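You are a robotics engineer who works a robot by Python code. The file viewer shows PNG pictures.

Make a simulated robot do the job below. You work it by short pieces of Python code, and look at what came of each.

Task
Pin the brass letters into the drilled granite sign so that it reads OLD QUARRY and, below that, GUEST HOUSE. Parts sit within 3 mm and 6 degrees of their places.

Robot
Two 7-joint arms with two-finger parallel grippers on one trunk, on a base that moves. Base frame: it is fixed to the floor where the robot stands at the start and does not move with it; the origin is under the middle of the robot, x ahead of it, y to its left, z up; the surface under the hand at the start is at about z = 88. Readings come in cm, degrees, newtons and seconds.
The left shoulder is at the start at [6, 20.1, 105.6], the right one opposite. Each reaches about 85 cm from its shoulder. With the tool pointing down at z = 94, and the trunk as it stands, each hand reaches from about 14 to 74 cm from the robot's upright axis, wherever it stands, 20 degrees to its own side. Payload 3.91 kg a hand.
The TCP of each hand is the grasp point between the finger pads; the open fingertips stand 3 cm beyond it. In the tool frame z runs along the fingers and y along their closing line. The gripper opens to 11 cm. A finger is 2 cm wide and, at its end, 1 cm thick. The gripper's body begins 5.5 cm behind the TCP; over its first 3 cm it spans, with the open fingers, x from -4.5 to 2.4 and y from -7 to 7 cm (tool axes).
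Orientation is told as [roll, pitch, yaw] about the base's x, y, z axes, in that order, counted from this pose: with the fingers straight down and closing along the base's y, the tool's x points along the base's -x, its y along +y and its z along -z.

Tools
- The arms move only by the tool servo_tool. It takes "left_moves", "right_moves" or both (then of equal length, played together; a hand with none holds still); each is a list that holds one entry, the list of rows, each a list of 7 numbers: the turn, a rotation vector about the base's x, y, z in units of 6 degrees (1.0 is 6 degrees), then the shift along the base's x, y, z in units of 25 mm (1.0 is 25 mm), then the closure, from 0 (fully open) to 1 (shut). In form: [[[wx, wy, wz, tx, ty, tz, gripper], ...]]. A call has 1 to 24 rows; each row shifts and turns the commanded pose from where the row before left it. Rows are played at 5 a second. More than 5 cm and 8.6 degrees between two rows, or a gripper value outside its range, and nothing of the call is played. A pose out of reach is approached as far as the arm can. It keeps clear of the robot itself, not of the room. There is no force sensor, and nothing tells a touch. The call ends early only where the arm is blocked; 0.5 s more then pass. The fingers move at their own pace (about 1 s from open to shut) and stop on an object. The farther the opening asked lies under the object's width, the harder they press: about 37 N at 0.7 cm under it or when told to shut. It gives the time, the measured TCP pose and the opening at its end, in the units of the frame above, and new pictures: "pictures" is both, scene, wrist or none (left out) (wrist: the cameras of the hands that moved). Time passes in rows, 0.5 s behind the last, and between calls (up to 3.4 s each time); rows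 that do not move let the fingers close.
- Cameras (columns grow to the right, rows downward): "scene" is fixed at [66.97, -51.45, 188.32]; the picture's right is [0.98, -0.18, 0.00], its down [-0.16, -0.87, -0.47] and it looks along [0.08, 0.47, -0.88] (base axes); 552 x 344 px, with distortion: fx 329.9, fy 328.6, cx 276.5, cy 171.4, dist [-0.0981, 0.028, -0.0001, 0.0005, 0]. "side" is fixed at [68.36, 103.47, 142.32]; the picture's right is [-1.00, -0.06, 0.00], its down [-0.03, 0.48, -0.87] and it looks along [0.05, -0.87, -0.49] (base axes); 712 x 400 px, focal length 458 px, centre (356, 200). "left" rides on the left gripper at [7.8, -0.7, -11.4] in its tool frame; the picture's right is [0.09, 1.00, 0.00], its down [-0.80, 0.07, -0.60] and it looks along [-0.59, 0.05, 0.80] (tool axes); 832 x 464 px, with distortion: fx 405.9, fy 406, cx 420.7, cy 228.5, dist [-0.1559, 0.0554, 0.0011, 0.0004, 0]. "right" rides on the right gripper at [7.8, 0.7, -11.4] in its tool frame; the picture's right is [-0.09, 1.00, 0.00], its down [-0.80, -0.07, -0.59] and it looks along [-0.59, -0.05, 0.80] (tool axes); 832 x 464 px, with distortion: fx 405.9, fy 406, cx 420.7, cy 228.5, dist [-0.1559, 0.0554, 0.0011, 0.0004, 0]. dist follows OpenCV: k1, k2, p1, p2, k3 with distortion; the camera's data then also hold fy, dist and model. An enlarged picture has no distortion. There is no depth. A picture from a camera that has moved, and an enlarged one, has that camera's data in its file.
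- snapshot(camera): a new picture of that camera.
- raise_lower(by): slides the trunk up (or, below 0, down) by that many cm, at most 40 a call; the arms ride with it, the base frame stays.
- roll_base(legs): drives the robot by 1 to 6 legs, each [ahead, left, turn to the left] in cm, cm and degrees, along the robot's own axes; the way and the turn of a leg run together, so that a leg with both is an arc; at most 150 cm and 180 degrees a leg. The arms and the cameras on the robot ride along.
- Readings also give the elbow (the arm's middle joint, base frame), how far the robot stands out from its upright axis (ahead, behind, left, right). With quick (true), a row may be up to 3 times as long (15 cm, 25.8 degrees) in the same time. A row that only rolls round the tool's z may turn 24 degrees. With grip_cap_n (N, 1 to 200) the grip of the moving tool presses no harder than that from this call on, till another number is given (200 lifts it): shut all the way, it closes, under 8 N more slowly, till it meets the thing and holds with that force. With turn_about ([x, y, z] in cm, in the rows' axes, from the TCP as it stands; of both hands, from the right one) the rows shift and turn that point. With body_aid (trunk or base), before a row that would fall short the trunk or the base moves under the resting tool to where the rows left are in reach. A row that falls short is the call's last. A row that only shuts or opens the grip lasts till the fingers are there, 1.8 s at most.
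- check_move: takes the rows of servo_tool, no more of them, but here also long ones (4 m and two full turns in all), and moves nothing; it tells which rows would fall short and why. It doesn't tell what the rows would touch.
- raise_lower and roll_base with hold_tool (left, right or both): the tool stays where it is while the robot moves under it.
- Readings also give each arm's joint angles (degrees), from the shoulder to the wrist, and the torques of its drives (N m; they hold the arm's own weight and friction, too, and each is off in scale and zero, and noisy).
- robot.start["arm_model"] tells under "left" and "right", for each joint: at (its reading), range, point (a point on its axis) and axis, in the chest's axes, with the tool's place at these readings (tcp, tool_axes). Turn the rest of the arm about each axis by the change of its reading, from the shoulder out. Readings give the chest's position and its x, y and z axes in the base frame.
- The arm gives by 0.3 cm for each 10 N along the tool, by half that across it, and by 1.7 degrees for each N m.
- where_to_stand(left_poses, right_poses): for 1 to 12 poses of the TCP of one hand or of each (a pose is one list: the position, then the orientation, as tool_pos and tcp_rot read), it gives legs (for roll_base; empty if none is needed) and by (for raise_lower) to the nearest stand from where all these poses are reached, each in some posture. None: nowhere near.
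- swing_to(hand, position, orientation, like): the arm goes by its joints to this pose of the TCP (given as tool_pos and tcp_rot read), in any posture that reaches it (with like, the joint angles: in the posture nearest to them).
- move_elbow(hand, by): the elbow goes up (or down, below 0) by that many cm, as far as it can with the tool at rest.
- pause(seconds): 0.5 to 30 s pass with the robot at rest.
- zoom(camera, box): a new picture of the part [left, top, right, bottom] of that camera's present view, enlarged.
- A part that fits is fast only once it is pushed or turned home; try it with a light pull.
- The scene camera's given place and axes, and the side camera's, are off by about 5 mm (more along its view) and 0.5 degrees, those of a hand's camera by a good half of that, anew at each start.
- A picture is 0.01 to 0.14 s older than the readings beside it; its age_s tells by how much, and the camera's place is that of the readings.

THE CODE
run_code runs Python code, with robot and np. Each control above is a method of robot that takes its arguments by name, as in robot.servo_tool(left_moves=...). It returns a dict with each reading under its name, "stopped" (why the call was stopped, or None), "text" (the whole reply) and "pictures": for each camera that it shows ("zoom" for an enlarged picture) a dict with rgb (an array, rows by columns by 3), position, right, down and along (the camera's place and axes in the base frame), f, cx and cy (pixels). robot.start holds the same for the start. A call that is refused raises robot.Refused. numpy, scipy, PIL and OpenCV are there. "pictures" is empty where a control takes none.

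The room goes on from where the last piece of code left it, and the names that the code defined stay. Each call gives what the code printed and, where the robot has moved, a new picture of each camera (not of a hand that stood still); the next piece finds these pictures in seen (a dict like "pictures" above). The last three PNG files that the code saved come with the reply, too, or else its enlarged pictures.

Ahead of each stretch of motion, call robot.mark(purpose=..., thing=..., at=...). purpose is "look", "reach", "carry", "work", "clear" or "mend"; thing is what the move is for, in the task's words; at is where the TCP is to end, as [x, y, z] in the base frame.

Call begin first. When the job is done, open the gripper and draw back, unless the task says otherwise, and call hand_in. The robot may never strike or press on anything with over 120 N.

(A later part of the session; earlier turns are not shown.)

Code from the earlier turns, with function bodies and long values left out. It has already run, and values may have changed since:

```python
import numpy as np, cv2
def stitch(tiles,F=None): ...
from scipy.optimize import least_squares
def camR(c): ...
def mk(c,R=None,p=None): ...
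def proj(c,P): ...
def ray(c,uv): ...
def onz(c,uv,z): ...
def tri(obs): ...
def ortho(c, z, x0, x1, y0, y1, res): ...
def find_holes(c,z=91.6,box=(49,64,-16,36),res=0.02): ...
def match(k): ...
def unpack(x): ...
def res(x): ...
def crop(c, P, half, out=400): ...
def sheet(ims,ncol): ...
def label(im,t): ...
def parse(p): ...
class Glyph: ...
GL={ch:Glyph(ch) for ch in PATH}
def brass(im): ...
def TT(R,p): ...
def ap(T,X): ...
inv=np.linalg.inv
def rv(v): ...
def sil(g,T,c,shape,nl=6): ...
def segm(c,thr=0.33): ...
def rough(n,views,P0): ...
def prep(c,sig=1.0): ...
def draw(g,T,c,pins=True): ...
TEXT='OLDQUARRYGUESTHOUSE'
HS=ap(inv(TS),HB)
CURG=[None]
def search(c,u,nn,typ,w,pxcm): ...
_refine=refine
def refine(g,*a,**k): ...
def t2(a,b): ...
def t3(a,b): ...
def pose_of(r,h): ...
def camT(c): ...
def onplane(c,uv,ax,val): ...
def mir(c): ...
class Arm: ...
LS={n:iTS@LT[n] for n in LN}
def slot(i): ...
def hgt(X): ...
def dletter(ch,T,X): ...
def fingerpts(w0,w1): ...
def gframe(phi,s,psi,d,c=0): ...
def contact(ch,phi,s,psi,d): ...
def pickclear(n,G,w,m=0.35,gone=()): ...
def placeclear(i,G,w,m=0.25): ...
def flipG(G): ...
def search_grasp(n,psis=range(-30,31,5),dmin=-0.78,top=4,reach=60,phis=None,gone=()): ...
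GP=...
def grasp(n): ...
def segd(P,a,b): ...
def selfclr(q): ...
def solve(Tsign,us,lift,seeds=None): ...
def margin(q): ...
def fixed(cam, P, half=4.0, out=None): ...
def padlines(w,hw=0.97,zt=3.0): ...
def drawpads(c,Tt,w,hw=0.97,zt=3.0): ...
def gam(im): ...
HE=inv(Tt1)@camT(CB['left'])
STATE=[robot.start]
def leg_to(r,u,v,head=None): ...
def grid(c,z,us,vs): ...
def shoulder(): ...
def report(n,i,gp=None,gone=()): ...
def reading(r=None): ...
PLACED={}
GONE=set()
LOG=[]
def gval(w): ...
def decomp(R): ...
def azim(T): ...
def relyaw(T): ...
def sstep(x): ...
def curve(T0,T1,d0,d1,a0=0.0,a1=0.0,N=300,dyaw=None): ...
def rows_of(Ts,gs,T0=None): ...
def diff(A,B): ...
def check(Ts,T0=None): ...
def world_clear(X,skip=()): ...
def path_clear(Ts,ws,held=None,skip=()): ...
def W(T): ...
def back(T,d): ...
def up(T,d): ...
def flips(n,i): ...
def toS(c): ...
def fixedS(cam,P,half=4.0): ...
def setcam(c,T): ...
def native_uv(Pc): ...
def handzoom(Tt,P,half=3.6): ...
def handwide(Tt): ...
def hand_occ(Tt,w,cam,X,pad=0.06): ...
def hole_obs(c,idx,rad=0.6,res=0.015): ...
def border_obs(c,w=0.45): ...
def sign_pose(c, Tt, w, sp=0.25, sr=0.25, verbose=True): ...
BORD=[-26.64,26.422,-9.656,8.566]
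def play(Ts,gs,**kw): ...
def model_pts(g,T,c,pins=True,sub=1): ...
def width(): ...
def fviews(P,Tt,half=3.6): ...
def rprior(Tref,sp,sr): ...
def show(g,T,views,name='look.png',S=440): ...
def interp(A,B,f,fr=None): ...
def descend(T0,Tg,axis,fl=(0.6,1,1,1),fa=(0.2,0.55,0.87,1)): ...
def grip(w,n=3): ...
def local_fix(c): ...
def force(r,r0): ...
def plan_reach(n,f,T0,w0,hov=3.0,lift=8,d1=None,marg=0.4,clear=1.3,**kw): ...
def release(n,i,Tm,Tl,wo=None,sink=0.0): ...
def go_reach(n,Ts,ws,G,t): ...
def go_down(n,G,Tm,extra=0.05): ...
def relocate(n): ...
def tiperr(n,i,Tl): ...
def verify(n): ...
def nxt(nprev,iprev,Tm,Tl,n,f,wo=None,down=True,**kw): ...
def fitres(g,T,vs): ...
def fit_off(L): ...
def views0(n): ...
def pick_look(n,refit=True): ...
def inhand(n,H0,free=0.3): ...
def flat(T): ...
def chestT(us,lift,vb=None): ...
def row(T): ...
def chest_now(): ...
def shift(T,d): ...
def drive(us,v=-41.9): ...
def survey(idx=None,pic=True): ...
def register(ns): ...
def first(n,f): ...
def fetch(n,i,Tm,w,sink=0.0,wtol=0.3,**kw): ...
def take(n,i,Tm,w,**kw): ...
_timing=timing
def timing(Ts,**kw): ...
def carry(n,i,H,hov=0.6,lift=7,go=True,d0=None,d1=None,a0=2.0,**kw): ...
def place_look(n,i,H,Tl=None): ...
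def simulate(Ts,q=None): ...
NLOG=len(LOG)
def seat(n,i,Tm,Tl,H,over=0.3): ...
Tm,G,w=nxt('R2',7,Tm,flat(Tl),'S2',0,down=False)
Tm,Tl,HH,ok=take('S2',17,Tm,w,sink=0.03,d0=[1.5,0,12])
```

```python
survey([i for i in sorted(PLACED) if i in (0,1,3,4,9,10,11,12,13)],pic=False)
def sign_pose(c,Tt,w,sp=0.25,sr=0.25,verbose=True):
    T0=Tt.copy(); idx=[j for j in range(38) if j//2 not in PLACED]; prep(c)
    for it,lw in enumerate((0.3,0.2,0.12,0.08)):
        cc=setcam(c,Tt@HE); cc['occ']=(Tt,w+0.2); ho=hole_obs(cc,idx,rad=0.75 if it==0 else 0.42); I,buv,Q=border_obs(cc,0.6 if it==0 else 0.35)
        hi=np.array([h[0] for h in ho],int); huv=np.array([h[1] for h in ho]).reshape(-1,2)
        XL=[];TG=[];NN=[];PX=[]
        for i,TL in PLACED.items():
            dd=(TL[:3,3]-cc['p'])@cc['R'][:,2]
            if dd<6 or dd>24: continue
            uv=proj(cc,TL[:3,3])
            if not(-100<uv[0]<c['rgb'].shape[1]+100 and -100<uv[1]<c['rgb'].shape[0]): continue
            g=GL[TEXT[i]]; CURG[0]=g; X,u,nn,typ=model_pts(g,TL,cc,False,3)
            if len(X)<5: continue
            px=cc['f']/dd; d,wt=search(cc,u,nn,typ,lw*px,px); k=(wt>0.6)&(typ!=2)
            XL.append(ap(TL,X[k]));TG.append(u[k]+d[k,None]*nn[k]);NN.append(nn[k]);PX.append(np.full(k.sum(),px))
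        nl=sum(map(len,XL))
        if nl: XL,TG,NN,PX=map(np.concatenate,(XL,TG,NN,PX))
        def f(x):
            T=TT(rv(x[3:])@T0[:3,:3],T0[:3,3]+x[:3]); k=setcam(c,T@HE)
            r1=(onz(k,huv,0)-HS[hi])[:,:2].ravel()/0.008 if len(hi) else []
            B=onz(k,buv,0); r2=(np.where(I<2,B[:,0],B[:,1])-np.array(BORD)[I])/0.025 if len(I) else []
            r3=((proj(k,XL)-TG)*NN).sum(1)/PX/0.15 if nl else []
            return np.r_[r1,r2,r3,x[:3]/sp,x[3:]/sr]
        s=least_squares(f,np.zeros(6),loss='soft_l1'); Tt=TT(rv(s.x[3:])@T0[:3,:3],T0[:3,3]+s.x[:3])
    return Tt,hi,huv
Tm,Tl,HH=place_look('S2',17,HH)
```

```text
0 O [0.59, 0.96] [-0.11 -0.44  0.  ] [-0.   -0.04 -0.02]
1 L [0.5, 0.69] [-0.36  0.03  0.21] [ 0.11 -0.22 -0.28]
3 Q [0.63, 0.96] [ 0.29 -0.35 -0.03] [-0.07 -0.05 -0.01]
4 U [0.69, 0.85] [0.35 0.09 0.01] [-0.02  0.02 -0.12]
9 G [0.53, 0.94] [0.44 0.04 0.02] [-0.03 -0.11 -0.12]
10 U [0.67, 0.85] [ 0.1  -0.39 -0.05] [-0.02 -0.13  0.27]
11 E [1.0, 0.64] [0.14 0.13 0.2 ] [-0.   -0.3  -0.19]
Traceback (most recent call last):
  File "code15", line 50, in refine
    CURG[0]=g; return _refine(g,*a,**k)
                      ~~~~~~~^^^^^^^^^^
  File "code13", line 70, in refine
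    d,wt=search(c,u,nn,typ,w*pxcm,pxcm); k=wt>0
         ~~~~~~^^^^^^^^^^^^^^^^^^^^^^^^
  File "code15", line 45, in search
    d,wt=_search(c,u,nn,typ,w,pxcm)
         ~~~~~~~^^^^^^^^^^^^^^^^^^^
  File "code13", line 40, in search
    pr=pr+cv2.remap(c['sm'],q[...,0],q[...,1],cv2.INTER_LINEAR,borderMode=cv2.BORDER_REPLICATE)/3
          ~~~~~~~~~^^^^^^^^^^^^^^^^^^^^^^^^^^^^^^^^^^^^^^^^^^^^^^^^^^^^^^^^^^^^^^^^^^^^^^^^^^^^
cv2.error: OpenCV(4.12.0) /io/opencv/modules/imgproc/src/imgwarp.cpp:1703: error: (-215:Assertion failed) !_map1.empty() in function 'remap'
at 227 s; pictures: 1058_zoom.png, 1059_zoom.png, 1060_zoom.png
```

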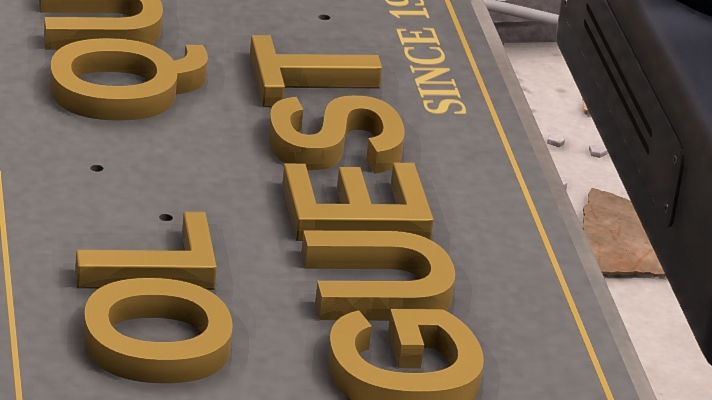

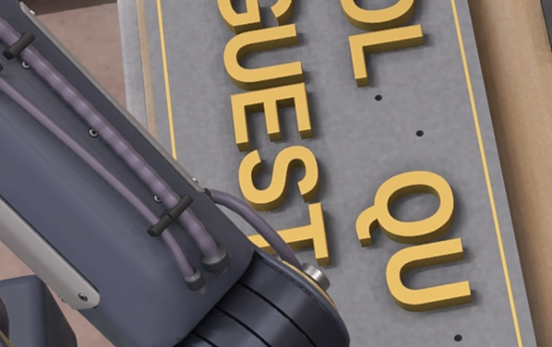

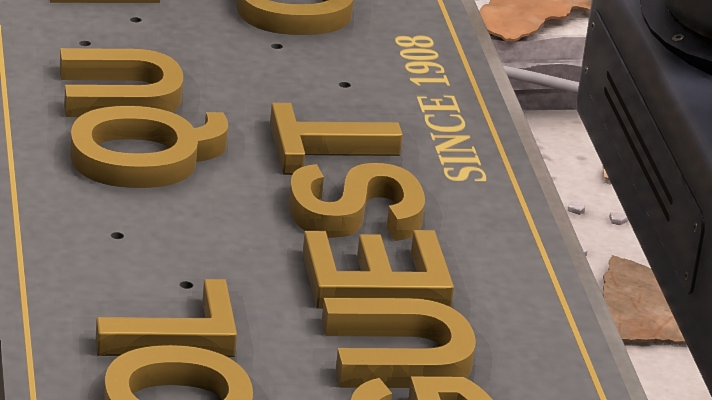

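```python
def refine(g,T,views,**k):
    CURG[0]=g; ok=[len(model_pts(g,T,c,k.get('pins',True))[0])>=12 for c in views]
    if not any(ok): return T.copy(),None,None,[(0,None,0,0)]*len(views)
    T2,sh,dp,st=_refine(g,T,[c for c,o in zip(views,ok) if o],**k); it=iter(st)
    return T2,sh,dp,[next(it) if o else (0,None,0,0) for o in ok]
_s2=search
def search(c,u,nn,typ,w,pxcm):
    if len(u)==0: return np.zeros(0),np.zeros(0)
    return _s2(c,u,nn,typ,w,pxcm)
def sign_pose(c,Tt,w,sp=0.25,sr=0.25,verbose=True):
    T0=Tt.copy(); idx=[j for j in range(38) if j//2 not in PLACED]; prep(c)
    for it,lw in enumerate((0.3,0.2,0.12,0.08)):
        cc=setcam(c,Tt@HE); cc['occ']=(Tt,w+0.2); ho=hole_obs(cc,idx,rad=0.75 if it==0 else 0.42); I,buv,Q=border_obs(cc,0.6 if it==0 else 0.35)
        hi=np.array([h[0] for h in ho],int); huv=np.array([h[1] for h in ho]).reshape(-1,2)
        XL=[];TG=[];NN=[];PX=[]
        for i,TL in PLACED.items():
            dd=(TL[:3,3]-cc['p'])@cc['R'][:,2]
            if dd<6 or dd>24: continue
            uv=proj(cc,TL[:3,3])
            if not(-100<uv[0]<c['rgb'].shape[1]+100 and -100<uv[1]<c['rgb'].shape[0]): continue
            g=GL[TEXT[i]]; CURG[0]=g; X,u,nn,typ=model_pts(g,TL,cc,False,3)
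            if len(X)<5: continue
            px=cc['f']/dd; d,wt=search(cc,u,nn,typ,lw*px,px); k=(wt>0.6)&(typ!=2)
            XL.append(ap(TL,X[k]));TG.append(u[k]+d[k,None]*nn[k]);NN.append(nn[k]);PX.append(np.full(k.sum(),px))
        nl=sum(map(len,XL))
        if nl: XL,TG,NN,PX=map(np.concatenate,(XL,TG,NN,PX))
        def f(x):
            T=TT(rv(x[3:])@T0[:3,:3],T0[:3,3]+x[:3]); k=setcam(c,T@HE)
            r1=(onz(k,huv,0)-HS[hi])[:,:2].ravel()/0.008 if len(hi) else []
            B=onz(k,buv,0); r2=(np.where(I<2,B[:,0],B[:,1])-np.array(BORD)[I])/0.025 if len(I) else []
            r3=((proj(k,XL)-TG)*NN).sum(1)/PX/0.15 if nl else []
            return np.r_[r1,r2,r3,x[:3]/sp,x[3:]/sr]
        s=least_squares(f,np.zeros(6),loss='soft_l1'); Tt=TT(rv(s.x[3:])@T0[:3,:3],T0[:3,3]+s.x[:3])
    return Tt,hi,huv
Tm,Tl,HH=place_look('S2',17,HH)
```

```text
[holes 0] fit [(0.91, 0), (0.75, 0), (0.75, 0)] mono-joint 0.10mm 0.06deg slip 0.56mm 0.34deg true-cmd [-0.08  0.14  3.01] true-read [ 1.27  0.68 -0.37]
   TIPS [[0.13, -0.03, -10.05], [0.19, 0.1, -9.92]] rot [ 0.04 -0.28  0.19] fingertip 3.2
at 227 s; pictures: look.png
```

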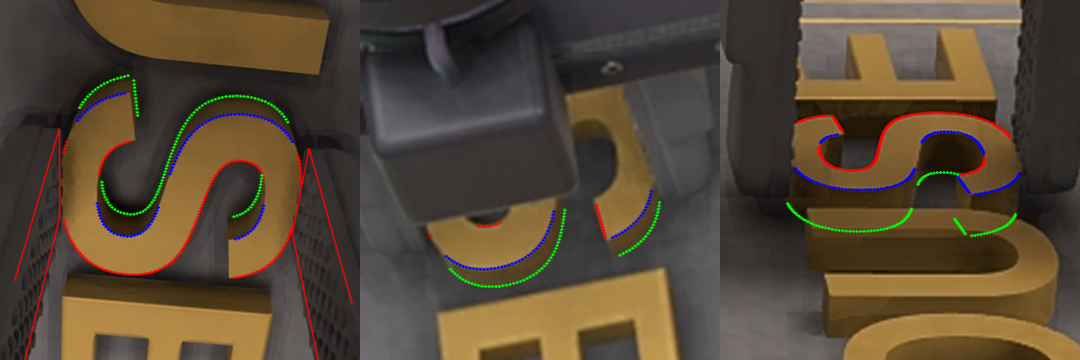

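```python
GP['A']=(90,0,0,-0.68); G_,w_=grasp('A'); print(np.round(pickclear('A',G_,w_,m=0.8,gone=GONE),2),placeclear(5,G_,w_,m=0.65))
OFF=fit_off(LOG[NLOG:-2]+LOG[-1:])
Tm,G,w=nxt('S2',17,Tm,flat(Tl),'A',1,marg=0.8)
```

```text
[ 0.24  9.   26.55] {}
OFF [ 0.003  0.257 -0.146 -0.036  0.068  0.105] rms [0.71 0.64 0.62 0.07 0.05 0.07]
check A [0.97, 0.57] [-0.04  0.01  0.05] [ 0.08  0.28 -0.39]
A 12 rows, clear [0.8 3.2 5.2 6.3] 6.1 [5.1 3.4 2.3]
sim: margin 26 self 2.3 err 0.00 elbow over sign 35 q_end [ 39.  38. -16.  58.  -6.  86. -53.]
every row is in reach
[39.1, 36.6, -15.3, 58.9, -6.6, 86.4, -53.4] elbow z 126.65 chest z 105.55
hand view [(0.98, 0.081, 0, 6)] true-reading [ 0.16  0.83 -0.46] [ 0.03 -0.06  0.02] true-cmd [-0.03  0.78 -0.4 ]
clear [1.7 0.7 0.2 0.2]
hand view [(0.97, 0.08, 0, 9)] true-reading [ 1.23  0.48 -0.15] [ 0.04 -0.05  0.  ] true-cmd [-0.19 -0.68 -0.75]
tool minus grasp, tool axes mm [-0.03 -0.53  1.39] clear [0.1]
at 233 s; pictures: scene, left, side, look.png
```

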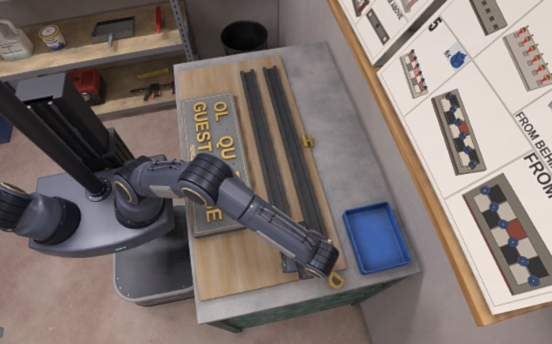

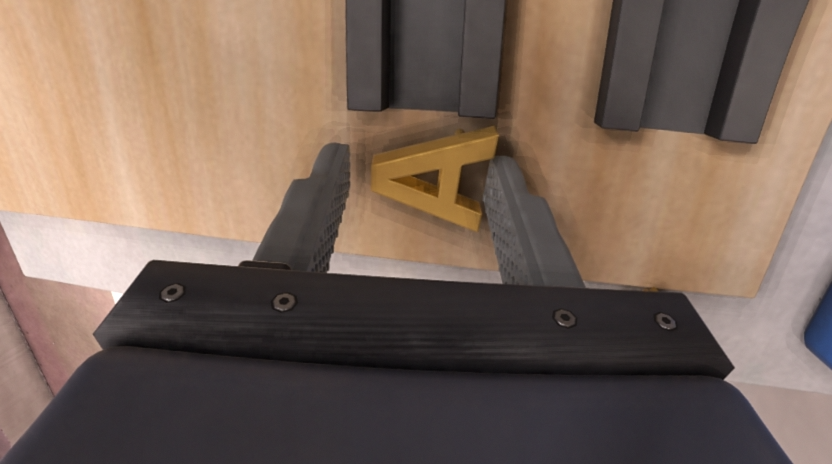

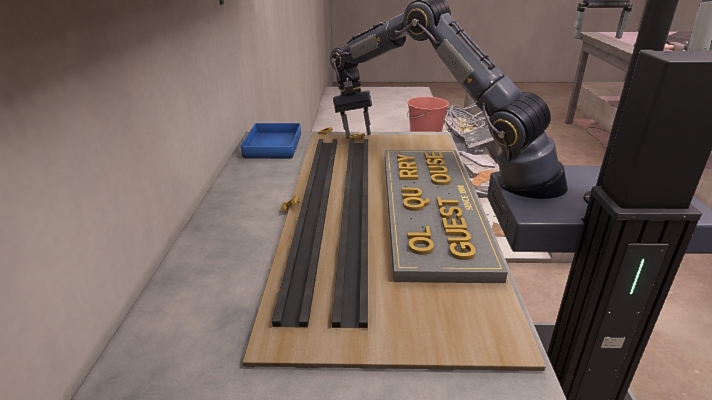

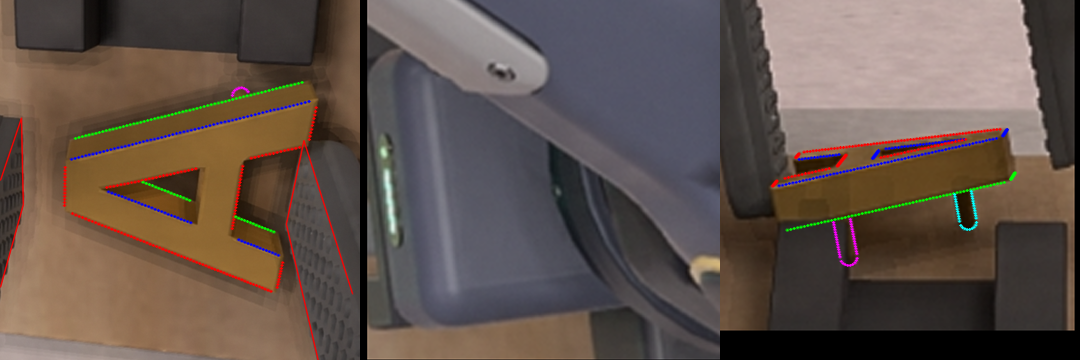

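```python
Tn=back(Tm,0.05); H0_=inv(Tn)@LS['A']
r=play([Tn,Tn,Tn],[gval(w+0.75),gval(w+0.1),gval(w-1.2)]); print(r['left_width'])
HH=inhand('A',H0_)
```

```text
3.54
in hand [(0.96, 0.059, 0, 9)] change (tool axes) [ 0.44 -0.02  0.03] [-0.32  0.47 -0.99]
at 239 s; pictures: scene, left, side, look.png
```

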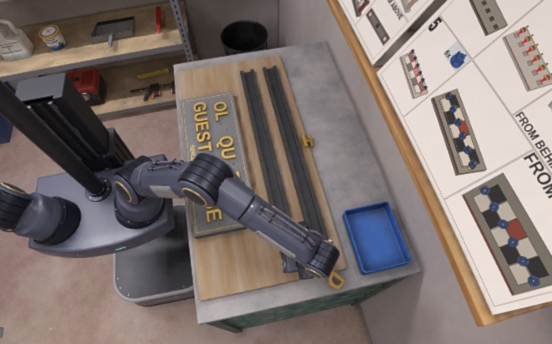

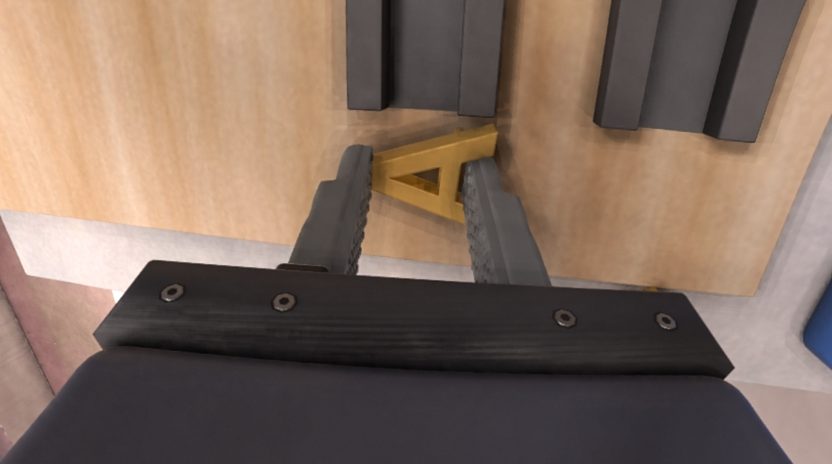

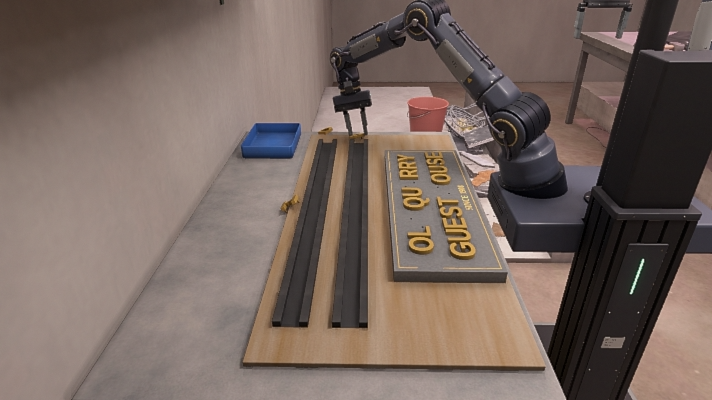

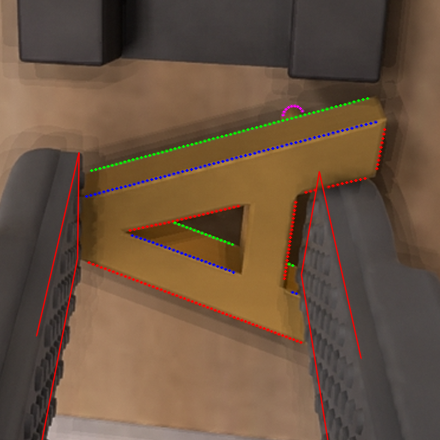

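```python
r=carry('A',5,HH,d0=[1,0,12]); print(r['left_joint angles'],r['left_elbow'],r['left_width'])
Tm,Tl,HH=place_look('A',5,HH)
```

```text
26 rows, clear [0.7 2.2 4.2 5.1] 3.2 [2.3 1.6 0.6]
sim: margin 30 self 2.1 err 0.00 elbow over sign 35 q_end [ 49. -18. -48. 127. -15.  46.  90.]
every row is in reach
[51.6, -17.9, -45.8, 127.0, -14.1, 46.0, 89.2] [38.63, 4.1, 138.68] 3.54
[holes 2] fit [(0.97, 4), (0.29, 1), (0.79, 36)] mono-joint 0.00mm 0.02deg slip 1.15mm 0.55deg true-cmd [ 0.08 -0.64 -0.52] true-read [-0.52 -0.37  0.67]
   TIPS [[-0.33, -0.62, 4.57], [-0.47, -0.7, 4.51]] rot [ 0.44 -0.29 -0.26] fingertip 16.7
at 250 s; pictures: scene, left, side, look.png
```

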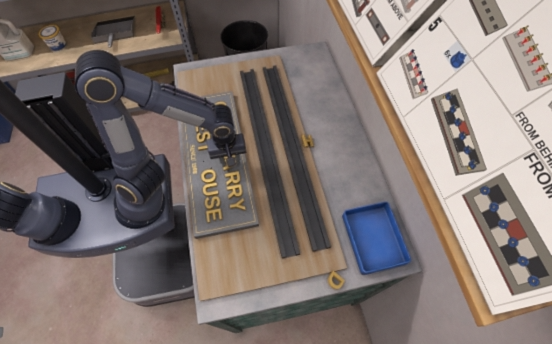

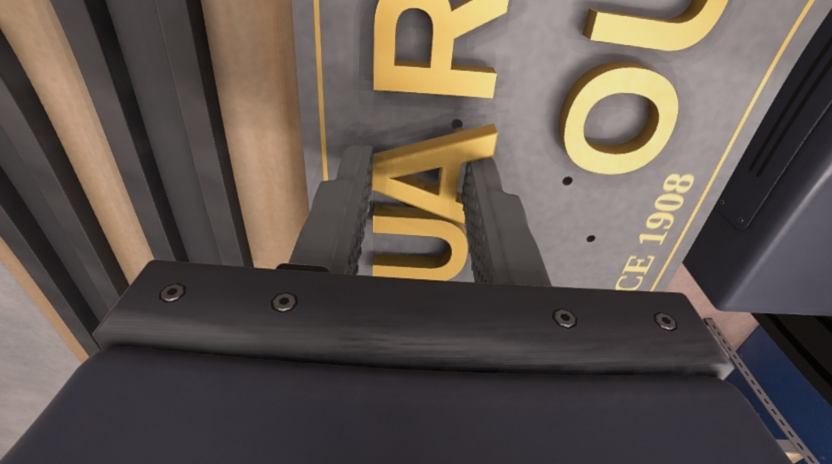

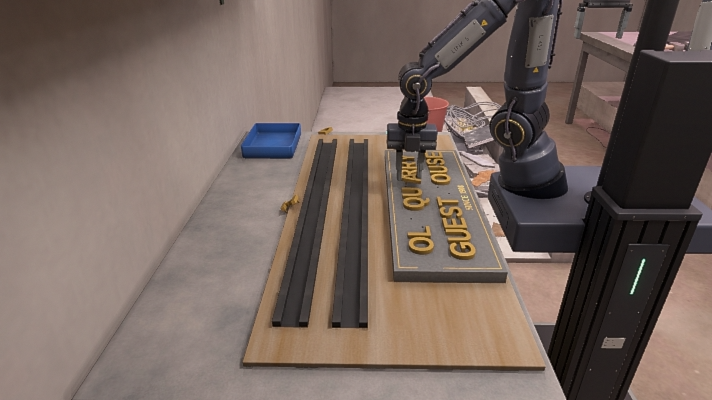

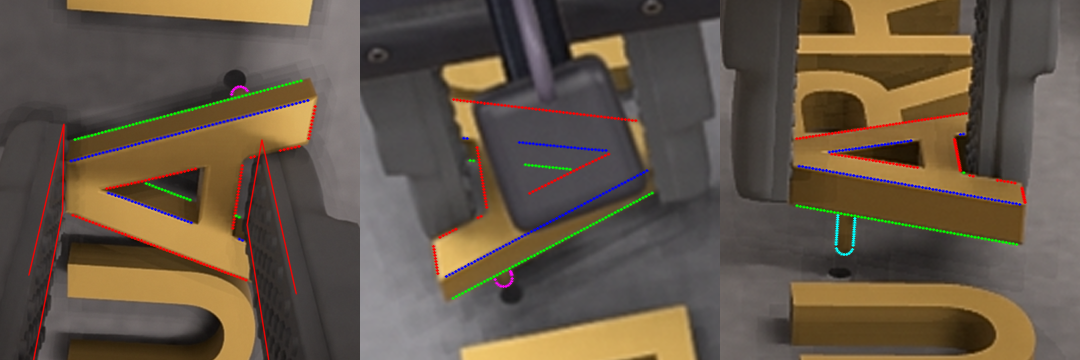

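```python
Tm,Tl,HH,ok=seat('A',5,Tm,Tl,HH); print(ok)
```

```text
[holes 2] fit [(0.99, 0), (0.25, 0), (0.55, 0)] mono-joint 0.02mm 0.07deg slip 0.16mm 0.17deg true-cmd [-0.15  0.66  3.24] true-read [-1.07  0.09  0.55]
   TIPS [[-0.11, 0.29, -9.87], [-0.18, 0.29, -9.8]] rot [ 0.11 -0.31 -0.08] fingertip 2.4
press force [1.8 0.4 9.2] back face z mm -0.01..0.22
True
at 254 s; pictures: scene, left, side, look.png
```

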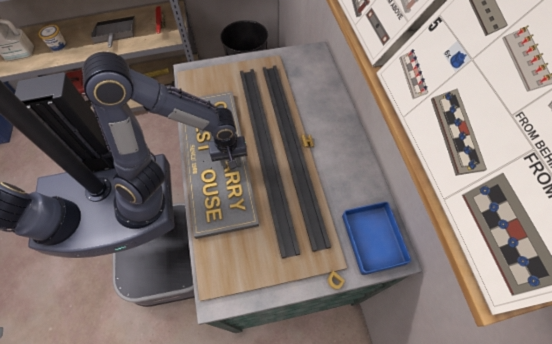

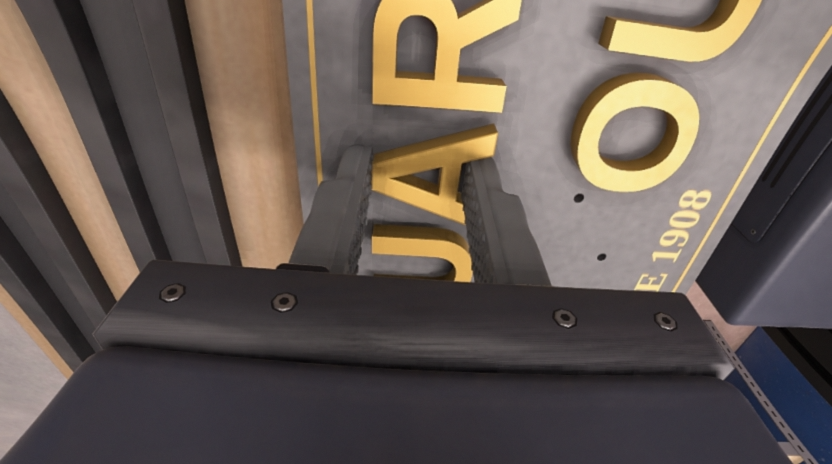

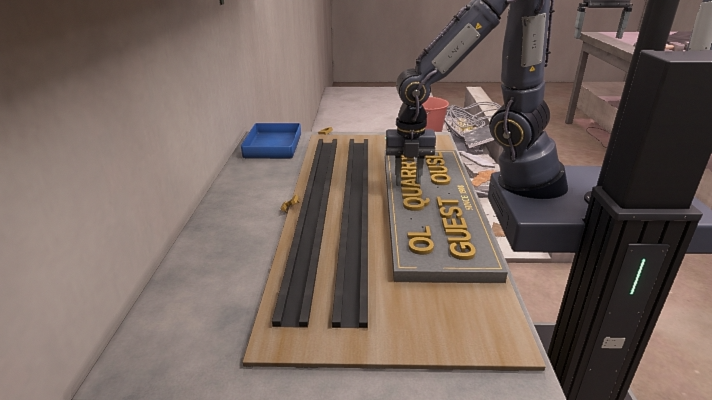

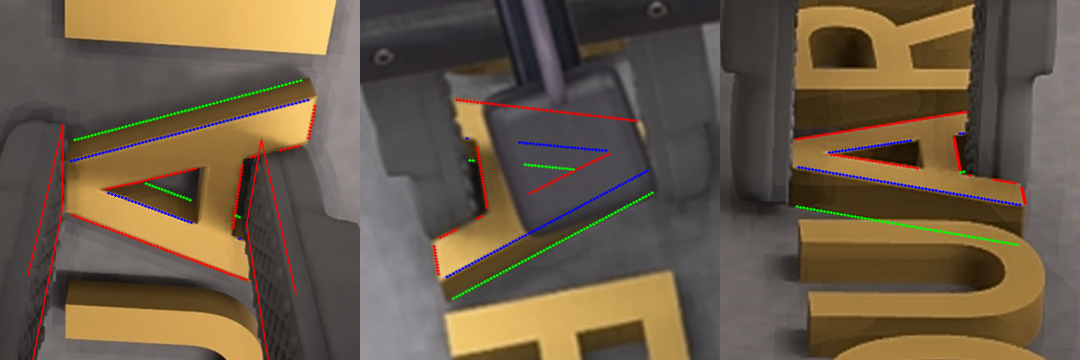

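```python
report('D',2,(0,-0.5,22,-0.72),gone=GONE)
Tm,G,w=nxt('A',5,Tm,flat(Tl),'D',1,wo=5.4,down=False)
Tm=go_down('D',G,Tm,extra=0.02)
```

```text
D (0, -0.5, 22, -0.72) w 4.01 h 0.70 ov 0.63 edge 0.02 D pick 61.5 (dz 6.7) place 30.5 clr [ 0.21  9.   15.62] wall f1 18.8 body [4.8, 4.8] {}
check D [0.92, 0.75] [ 0.18  0.07 -0.02] [ 0.18 -0.08  0.12]
D 20 rows, clear [0.6 2.9 4.7 5.5] 5.9 [4.7 3.  2.1]
sim: margin 35 self 2.3 err 0.00 elbow over sign 29 q_end [ 48.  48. -21.  36.  17.  78. -19.]
every row is in reach
[47.9, 45.6, -19.1, 39.6, 15.2, 76.5, -18.4] elbow z 121.57 chest z 105.52
hand view [(0.98, 0.015, 0, 0)] true-reading [-0.1   1.05  0.59] [-0.02  0.05 -0.19] true-cmd [-0.14  0.37  0.64]
clear [1.6 0.7 0.2 0.2]
hand view [(0.95, 0.017, 0, 0)] true-reading [-0.57  1.59  0.62] [ 0.01  0.06 -0.17] true-cmd [0.21 0.66 0.07]
tool minus grasp, tool axes mm [-0.61  0.32  0.13] clear [0.2]
at 265 s; pictures: scene, left, side, look.png
```

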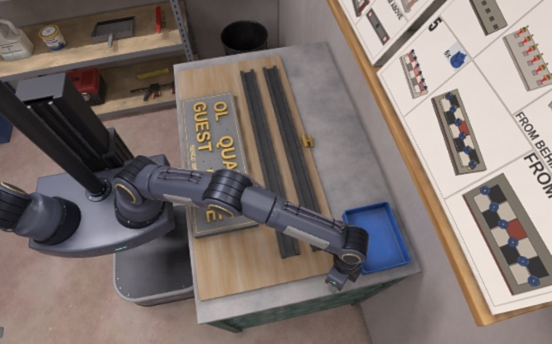

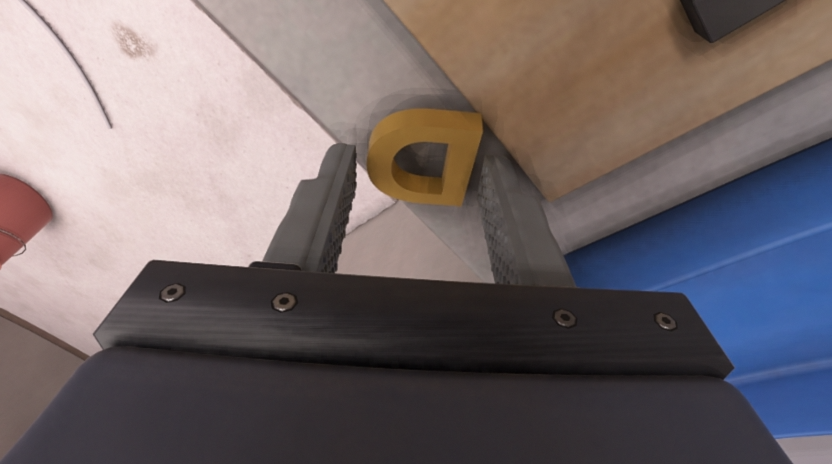

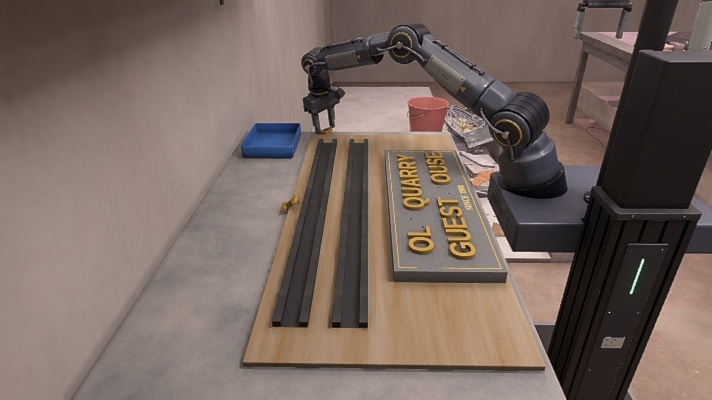

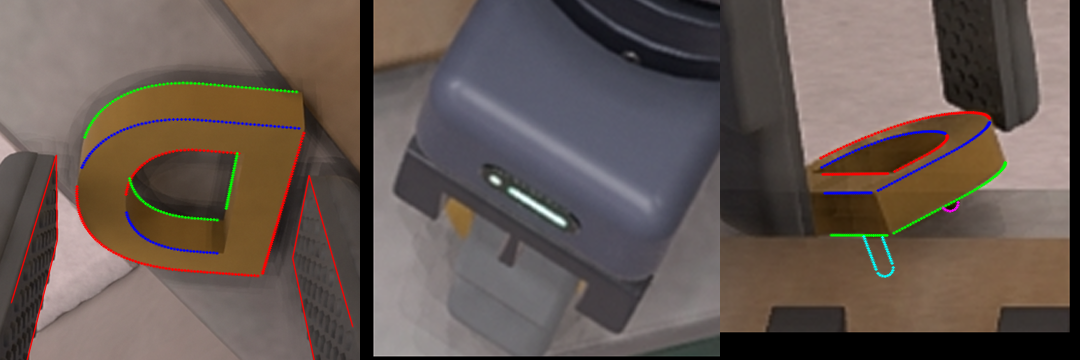

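```python
Tm,Tl,HH,ok=take('D',2,Tm,w,d0=[0,-1,12],d1=[0,1,8]); print(ok,STATE[-1]['left_elbow'])
```

```text
width 3.94 of 4.01
in hand [(0.98, 0.015, 0, 0)] change (tool axes) [-0.08  0.28 -0.32] [-0.04  0.11 -0.13]
20 rows, clear [0.8 2.4 4.6 4.8] 3.7 [3.2 1.4 0.6]
sim: margin 39 self 2.8 err 0.00 elbow over sign 29 q_end [ 45. -39. -82. 123. -19.  30. -32.]
every row is in reach
[45.0, -40.4, -80.9, 123.2, -21.4, 31.5, -30.4]
[holes 0] fit [(0.9, 0), (0.76, 0), (0.94, 33)] mono-joint 0.12mm 0.09deg slip 0.09mm 0.11deg true-cmd [-1.03 -1.33  0.18] true-read [-0.56 -0.25 -0.47]
   TIPS [[-0.73, -1.49, 6.16], [-0.72, -1.58, 6.25]] rot [-0.25 -0.33 -0.15] fingertip 17.6
[holes 0] fit [(0.9, 0), (0.69, 0), (0.92, 33)] mono-joint 0.21mm 0.08deg slip 0.04mm 0.03deg true-cmd [ 0.6   0.76 -0.99] true-read [-1.11  0.74 -0.59]
   TIPS [[0.32, 0.55, 1.51], [0.31, 0.5, 1.46]] rot [ 0.03  0.1  -0.08] fingertip 12.9
[holes 0] fit [(0.92, 0), (0.79, 0), (0.94, 0)] mono-joint 0.16mm 0.06deg slip 0.08mm 0.29deg true-cmd [-0.05 -0.62  2.91] true-read [-1.21  0.08 -0.06]
   TIPS [[0.03, -0.19, -10.04], [0.03, -0.24, -10.04]] rot [ 0.05  0.03 -0.09] fingertip 1.4
press force [0.3 0.9 4.9] back face z mm -0.06..-0.01
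True [30.22, 13.63, 134.69]
at 272 s; pictures: scene, left, side, look.png
```

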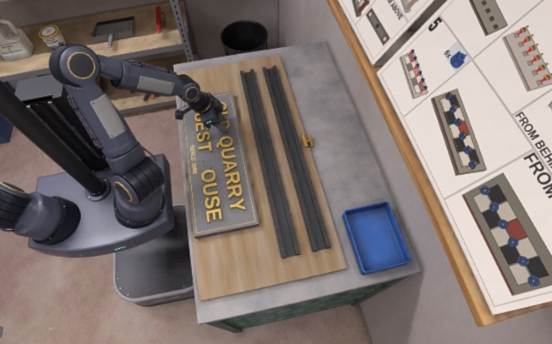

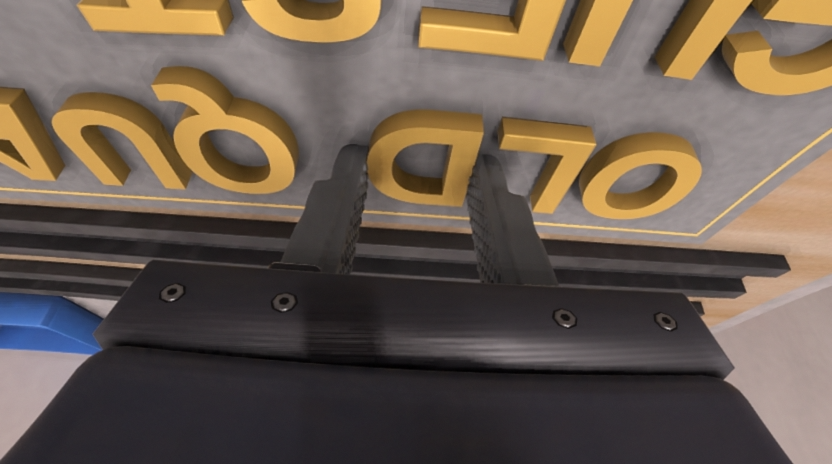

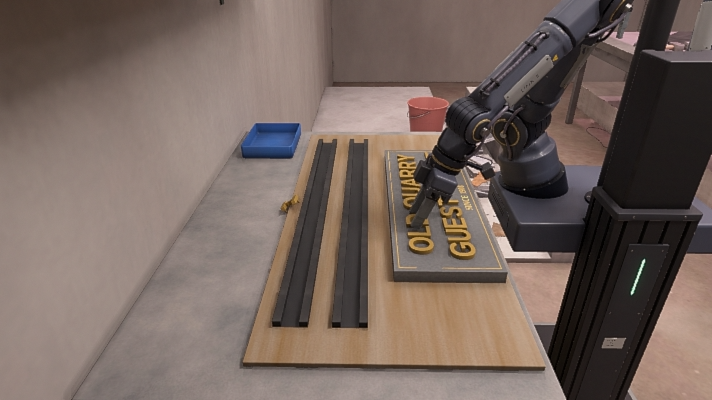

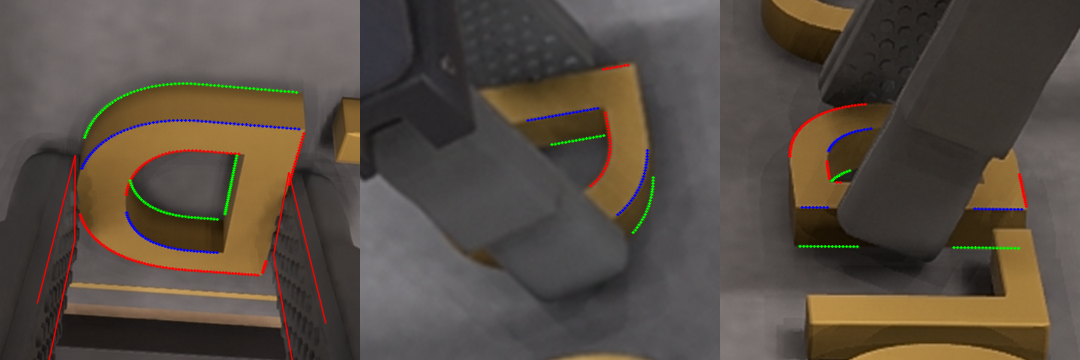

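```python
def verify(n):
    g=GL[n[0]]; fv=fviews(LS[n][:3,3],reading())
    T,_,_,st=refine(g,LS[n],fv,ws=(.2,.12,.08,.06),prior=rprior(LS[n],0.1,2)); d=diff(T,LS[n]); print('check',n,[s[0] for s in st],*d)
    return max(s[0] for s in st)>0.5 and np.linalg.norm(d[0])<0.8 and np.linalg.norm(d[1])<1.5
report('H',14,(90,1.0,18,-0.7),gone=GONE)
Tm,G,w=nxt('D',2,Tm,flat(Tl),'H',1,wo=width()+0.6,down=False)
Tm=go_down('H',G,Tm,extra=0.02)
```

```text
H (90, 1.0, 18, -0.7) w 4.50 h 0.70 ov 0.88 edge 0.01 D pick 60.5 (dz 7.0) place 20.5 clr [0.29 9.   7.77] wall f1 10.1 body [7.6, 7.6] {}
check H [0.58, 0.57] [ 0.08  0.13 -0.14] [-0.13 -0.19 -0.06]
H 12 rows, clear [0.5 3.  5.2 7. ] 6.4 [5.1 3.4 2.4]
sim: margin 13 self -1.4 err 0.00 elbow over sign 27 q_end [ -66.  -49. -125.   38.  -52.  101.   10.]
every row is in reach
[-63.4, -48.5, -121.9, 40.6, -53.1, 100.4, 10.9] elbow z 118.67 chest z 105.55
hand view [(0.89, 0.14, 15, 24)] true-reading [-1.34  0.53  0.1 ] [-0.26 -0.06 -0.06] true-cmd [-1.05  0.28  0.58]
clear [1.8 0.8 0.4 0.3]
hand view [(0.94, 0.097, 20, 27)] true-reading [-0.71  0.17 -0.22] [-0.01 -0.01 -0.08] true-cmd [ 0.79 -0.23  0.6 ]
tool minus grasp, tool axes mm [ 0.43 -0.64 -0.46] clear [0.3]
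at 278 s; pictures: scene, left, side, look.png
```

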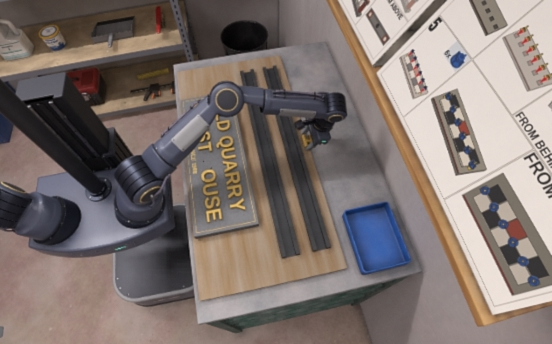

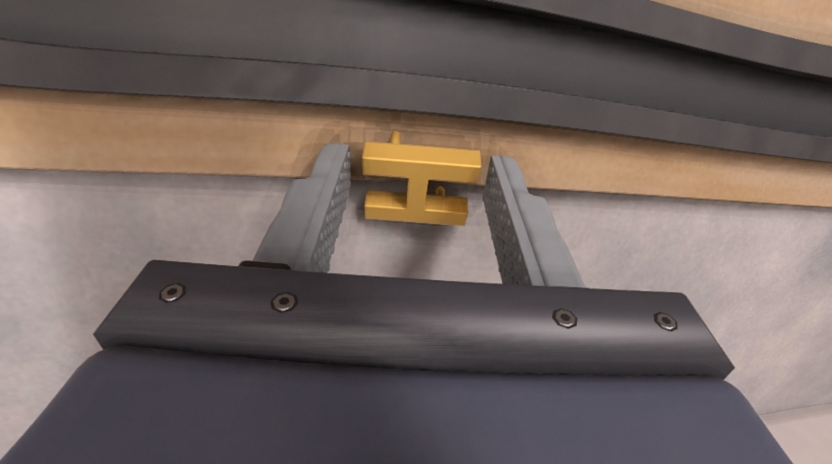

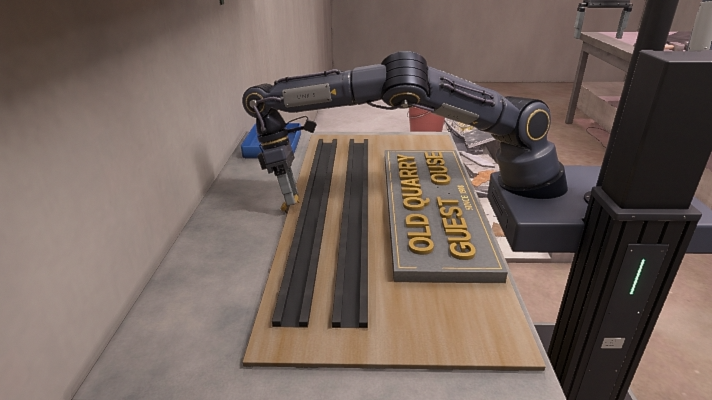

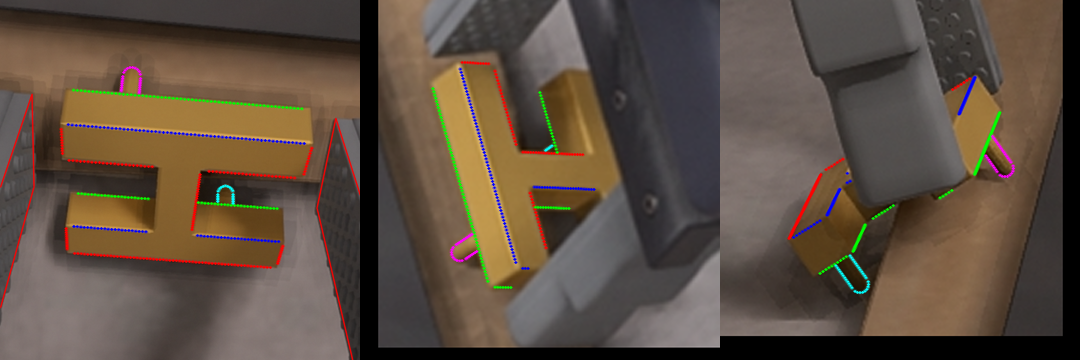

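```python
Tn=back(Tm,-0.03); H0_=inv(Tn)@LS['H']
r=play([Tn,Tn],[gval(w+0.1),gval(w-0.9)]); print(r['left_width'],r['left_elbow'])
HH=inhand('H',H0_)
Ts=carry('H',14,HH,go=False,d0=[0,-3,10],d1=[0,1,7])
```

```text
4.43 [63.65, 10.89, 118.6]
in hand [(0.94, 0.099, 20, 27)] change (tool axes) [-0.5  -0.61 -0.59] [ 0.59 -0.16 -0.03]
15 rows, clear [0.3 2.1 3.2 4.6] 3.6 [3.  1.4 0.6]
sim: margin 6 self -0.3 err 0.00 elbow over sign 27 q_end [ -16.   42. -137.  142.   31.   46.   45.]
every row is in reach
at 280 s; pictures: scene, left, side, look.png
```

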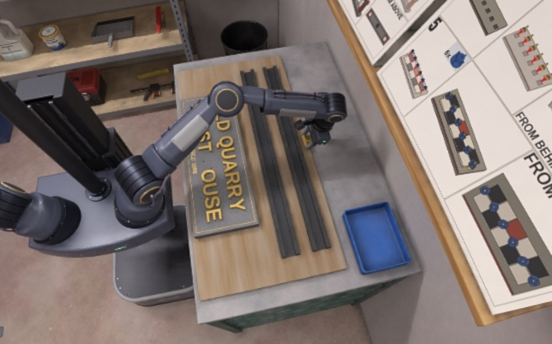

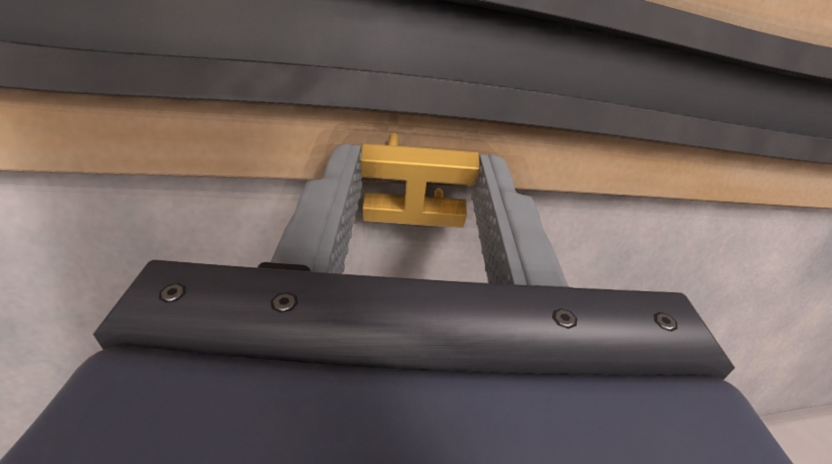

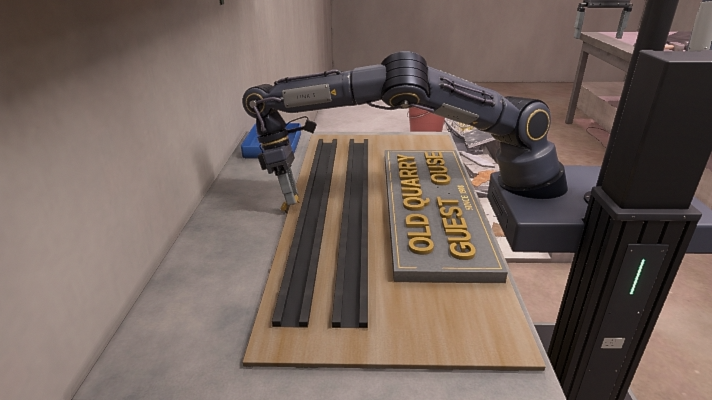

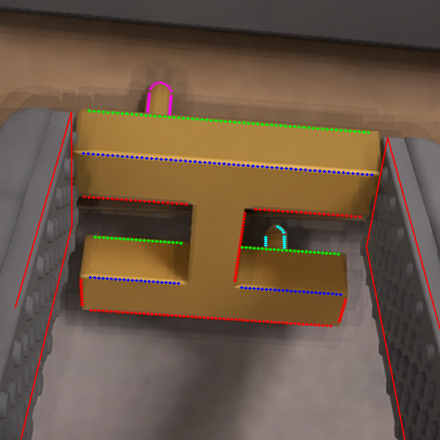

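```python
_t2=timing
timing=lambda Ts,**k:_timing(Ts,v=3.3,w=7)
r=carry('H',14,HH,d0=[0,-0.5,11],d1=[0,1,7]); timing=_t2
print(r['left_joint angles'],r['left_elbow'])
Tm,Tl,HH=place_look('H',14,HH)
```

```text
17 rows, clear [0.6 1.9 3.3 4.5] 3.5 [2.5 1.3 0.6]
sim: margin 6 self -0.6 err 0.00 elbow over sign 27 q_end [ -15.   42. -137.  142.   31.   47.   44.]
every row is in reach
[-21.2, 38.9, -139.5, 142.5, 25.5, 44.6, 49.4] [37.73, -22.32, 132.98]
[holes 1] fit [(0.95, 46), (0, 0), (0.72, 35)] mono-joint 0.02mm 0.04deg slip 0.47mm 0.39deg true-cmd [ 1.32 -0.76 -0.28] true-read [-0.43 -0.44 -0.63]
   TIPS [[1.96, -0.88, 5.84], [1.8, -0.75, 5.78]] rot [-0.34 -0.14  0.25] fingertip 16.7
at 284 s; pictures: scene, left, side, look.png
```

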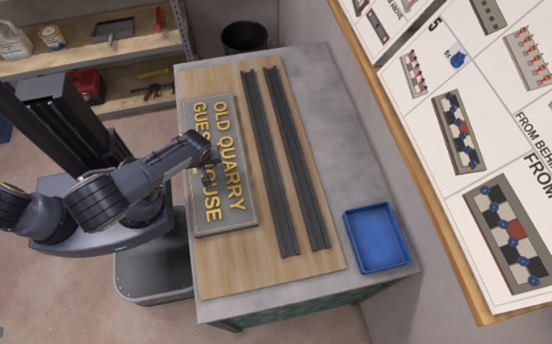

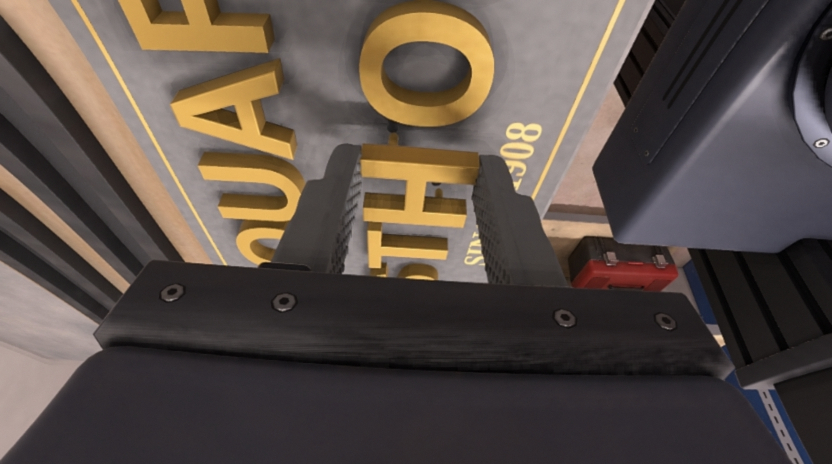

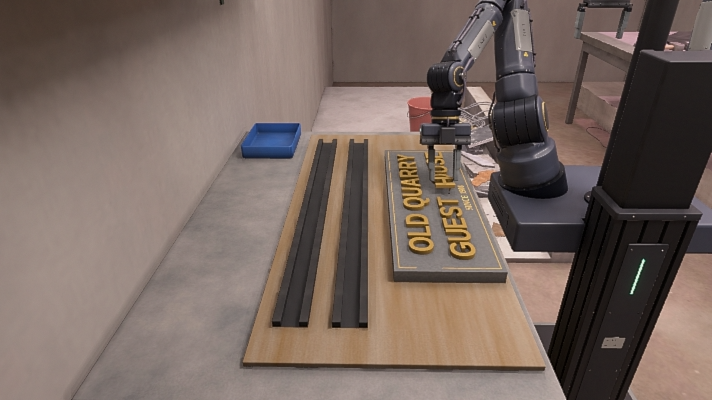

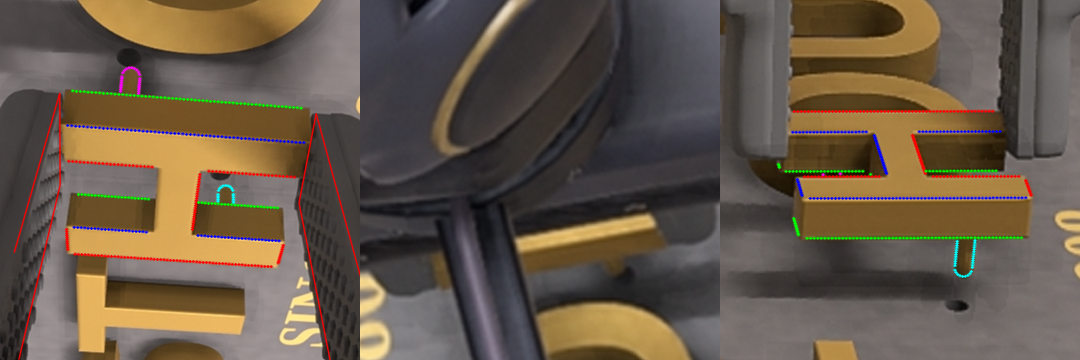

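```python
Tm,Tl,HH,ok=seat('H',14,Tm,Tl,HH); print(ok,STATE[-1]['left_joint angles'])
```

```text
[holes 0] fit [(0.94, 46), (0, 0), (0.84, 35)] mono-joint 0.03mm 0.09deg slip 0.25mm 0.22deg true-cmd [-0.2   1.14 -0.19] true-read [ 0.64 -0.6   0.63]
   TIPS [[0.46, 0.73, 2.54], [0.33, 0.83, 2.38]] rot [-0.44 -0.01  0.2 ] fingertip 13.2
[holes 0] fit [(0.91, 0), (0, 0), (0.92, 0)] mono-joint 0.00mm 0.01deg slip 0.07mm 0.34deg true-cmd [-0.08 -0.82  3.1 ] true-read [-0.12  0.29  0.37]
   TIPS [[-0.1, -0.51, -9.64], [-0.26, -0.37, -9.74]] rot [0.01 0.18 0.27] fingertip 1.1
press force [-0.2  1.   6.7] back face z mm 0.25..0.38
True [-19.5, 36.4, -135.1, 144.3, 27.0, 38.9, 50.0]
at 286 s; pictures: scene, left, side, look.png
```

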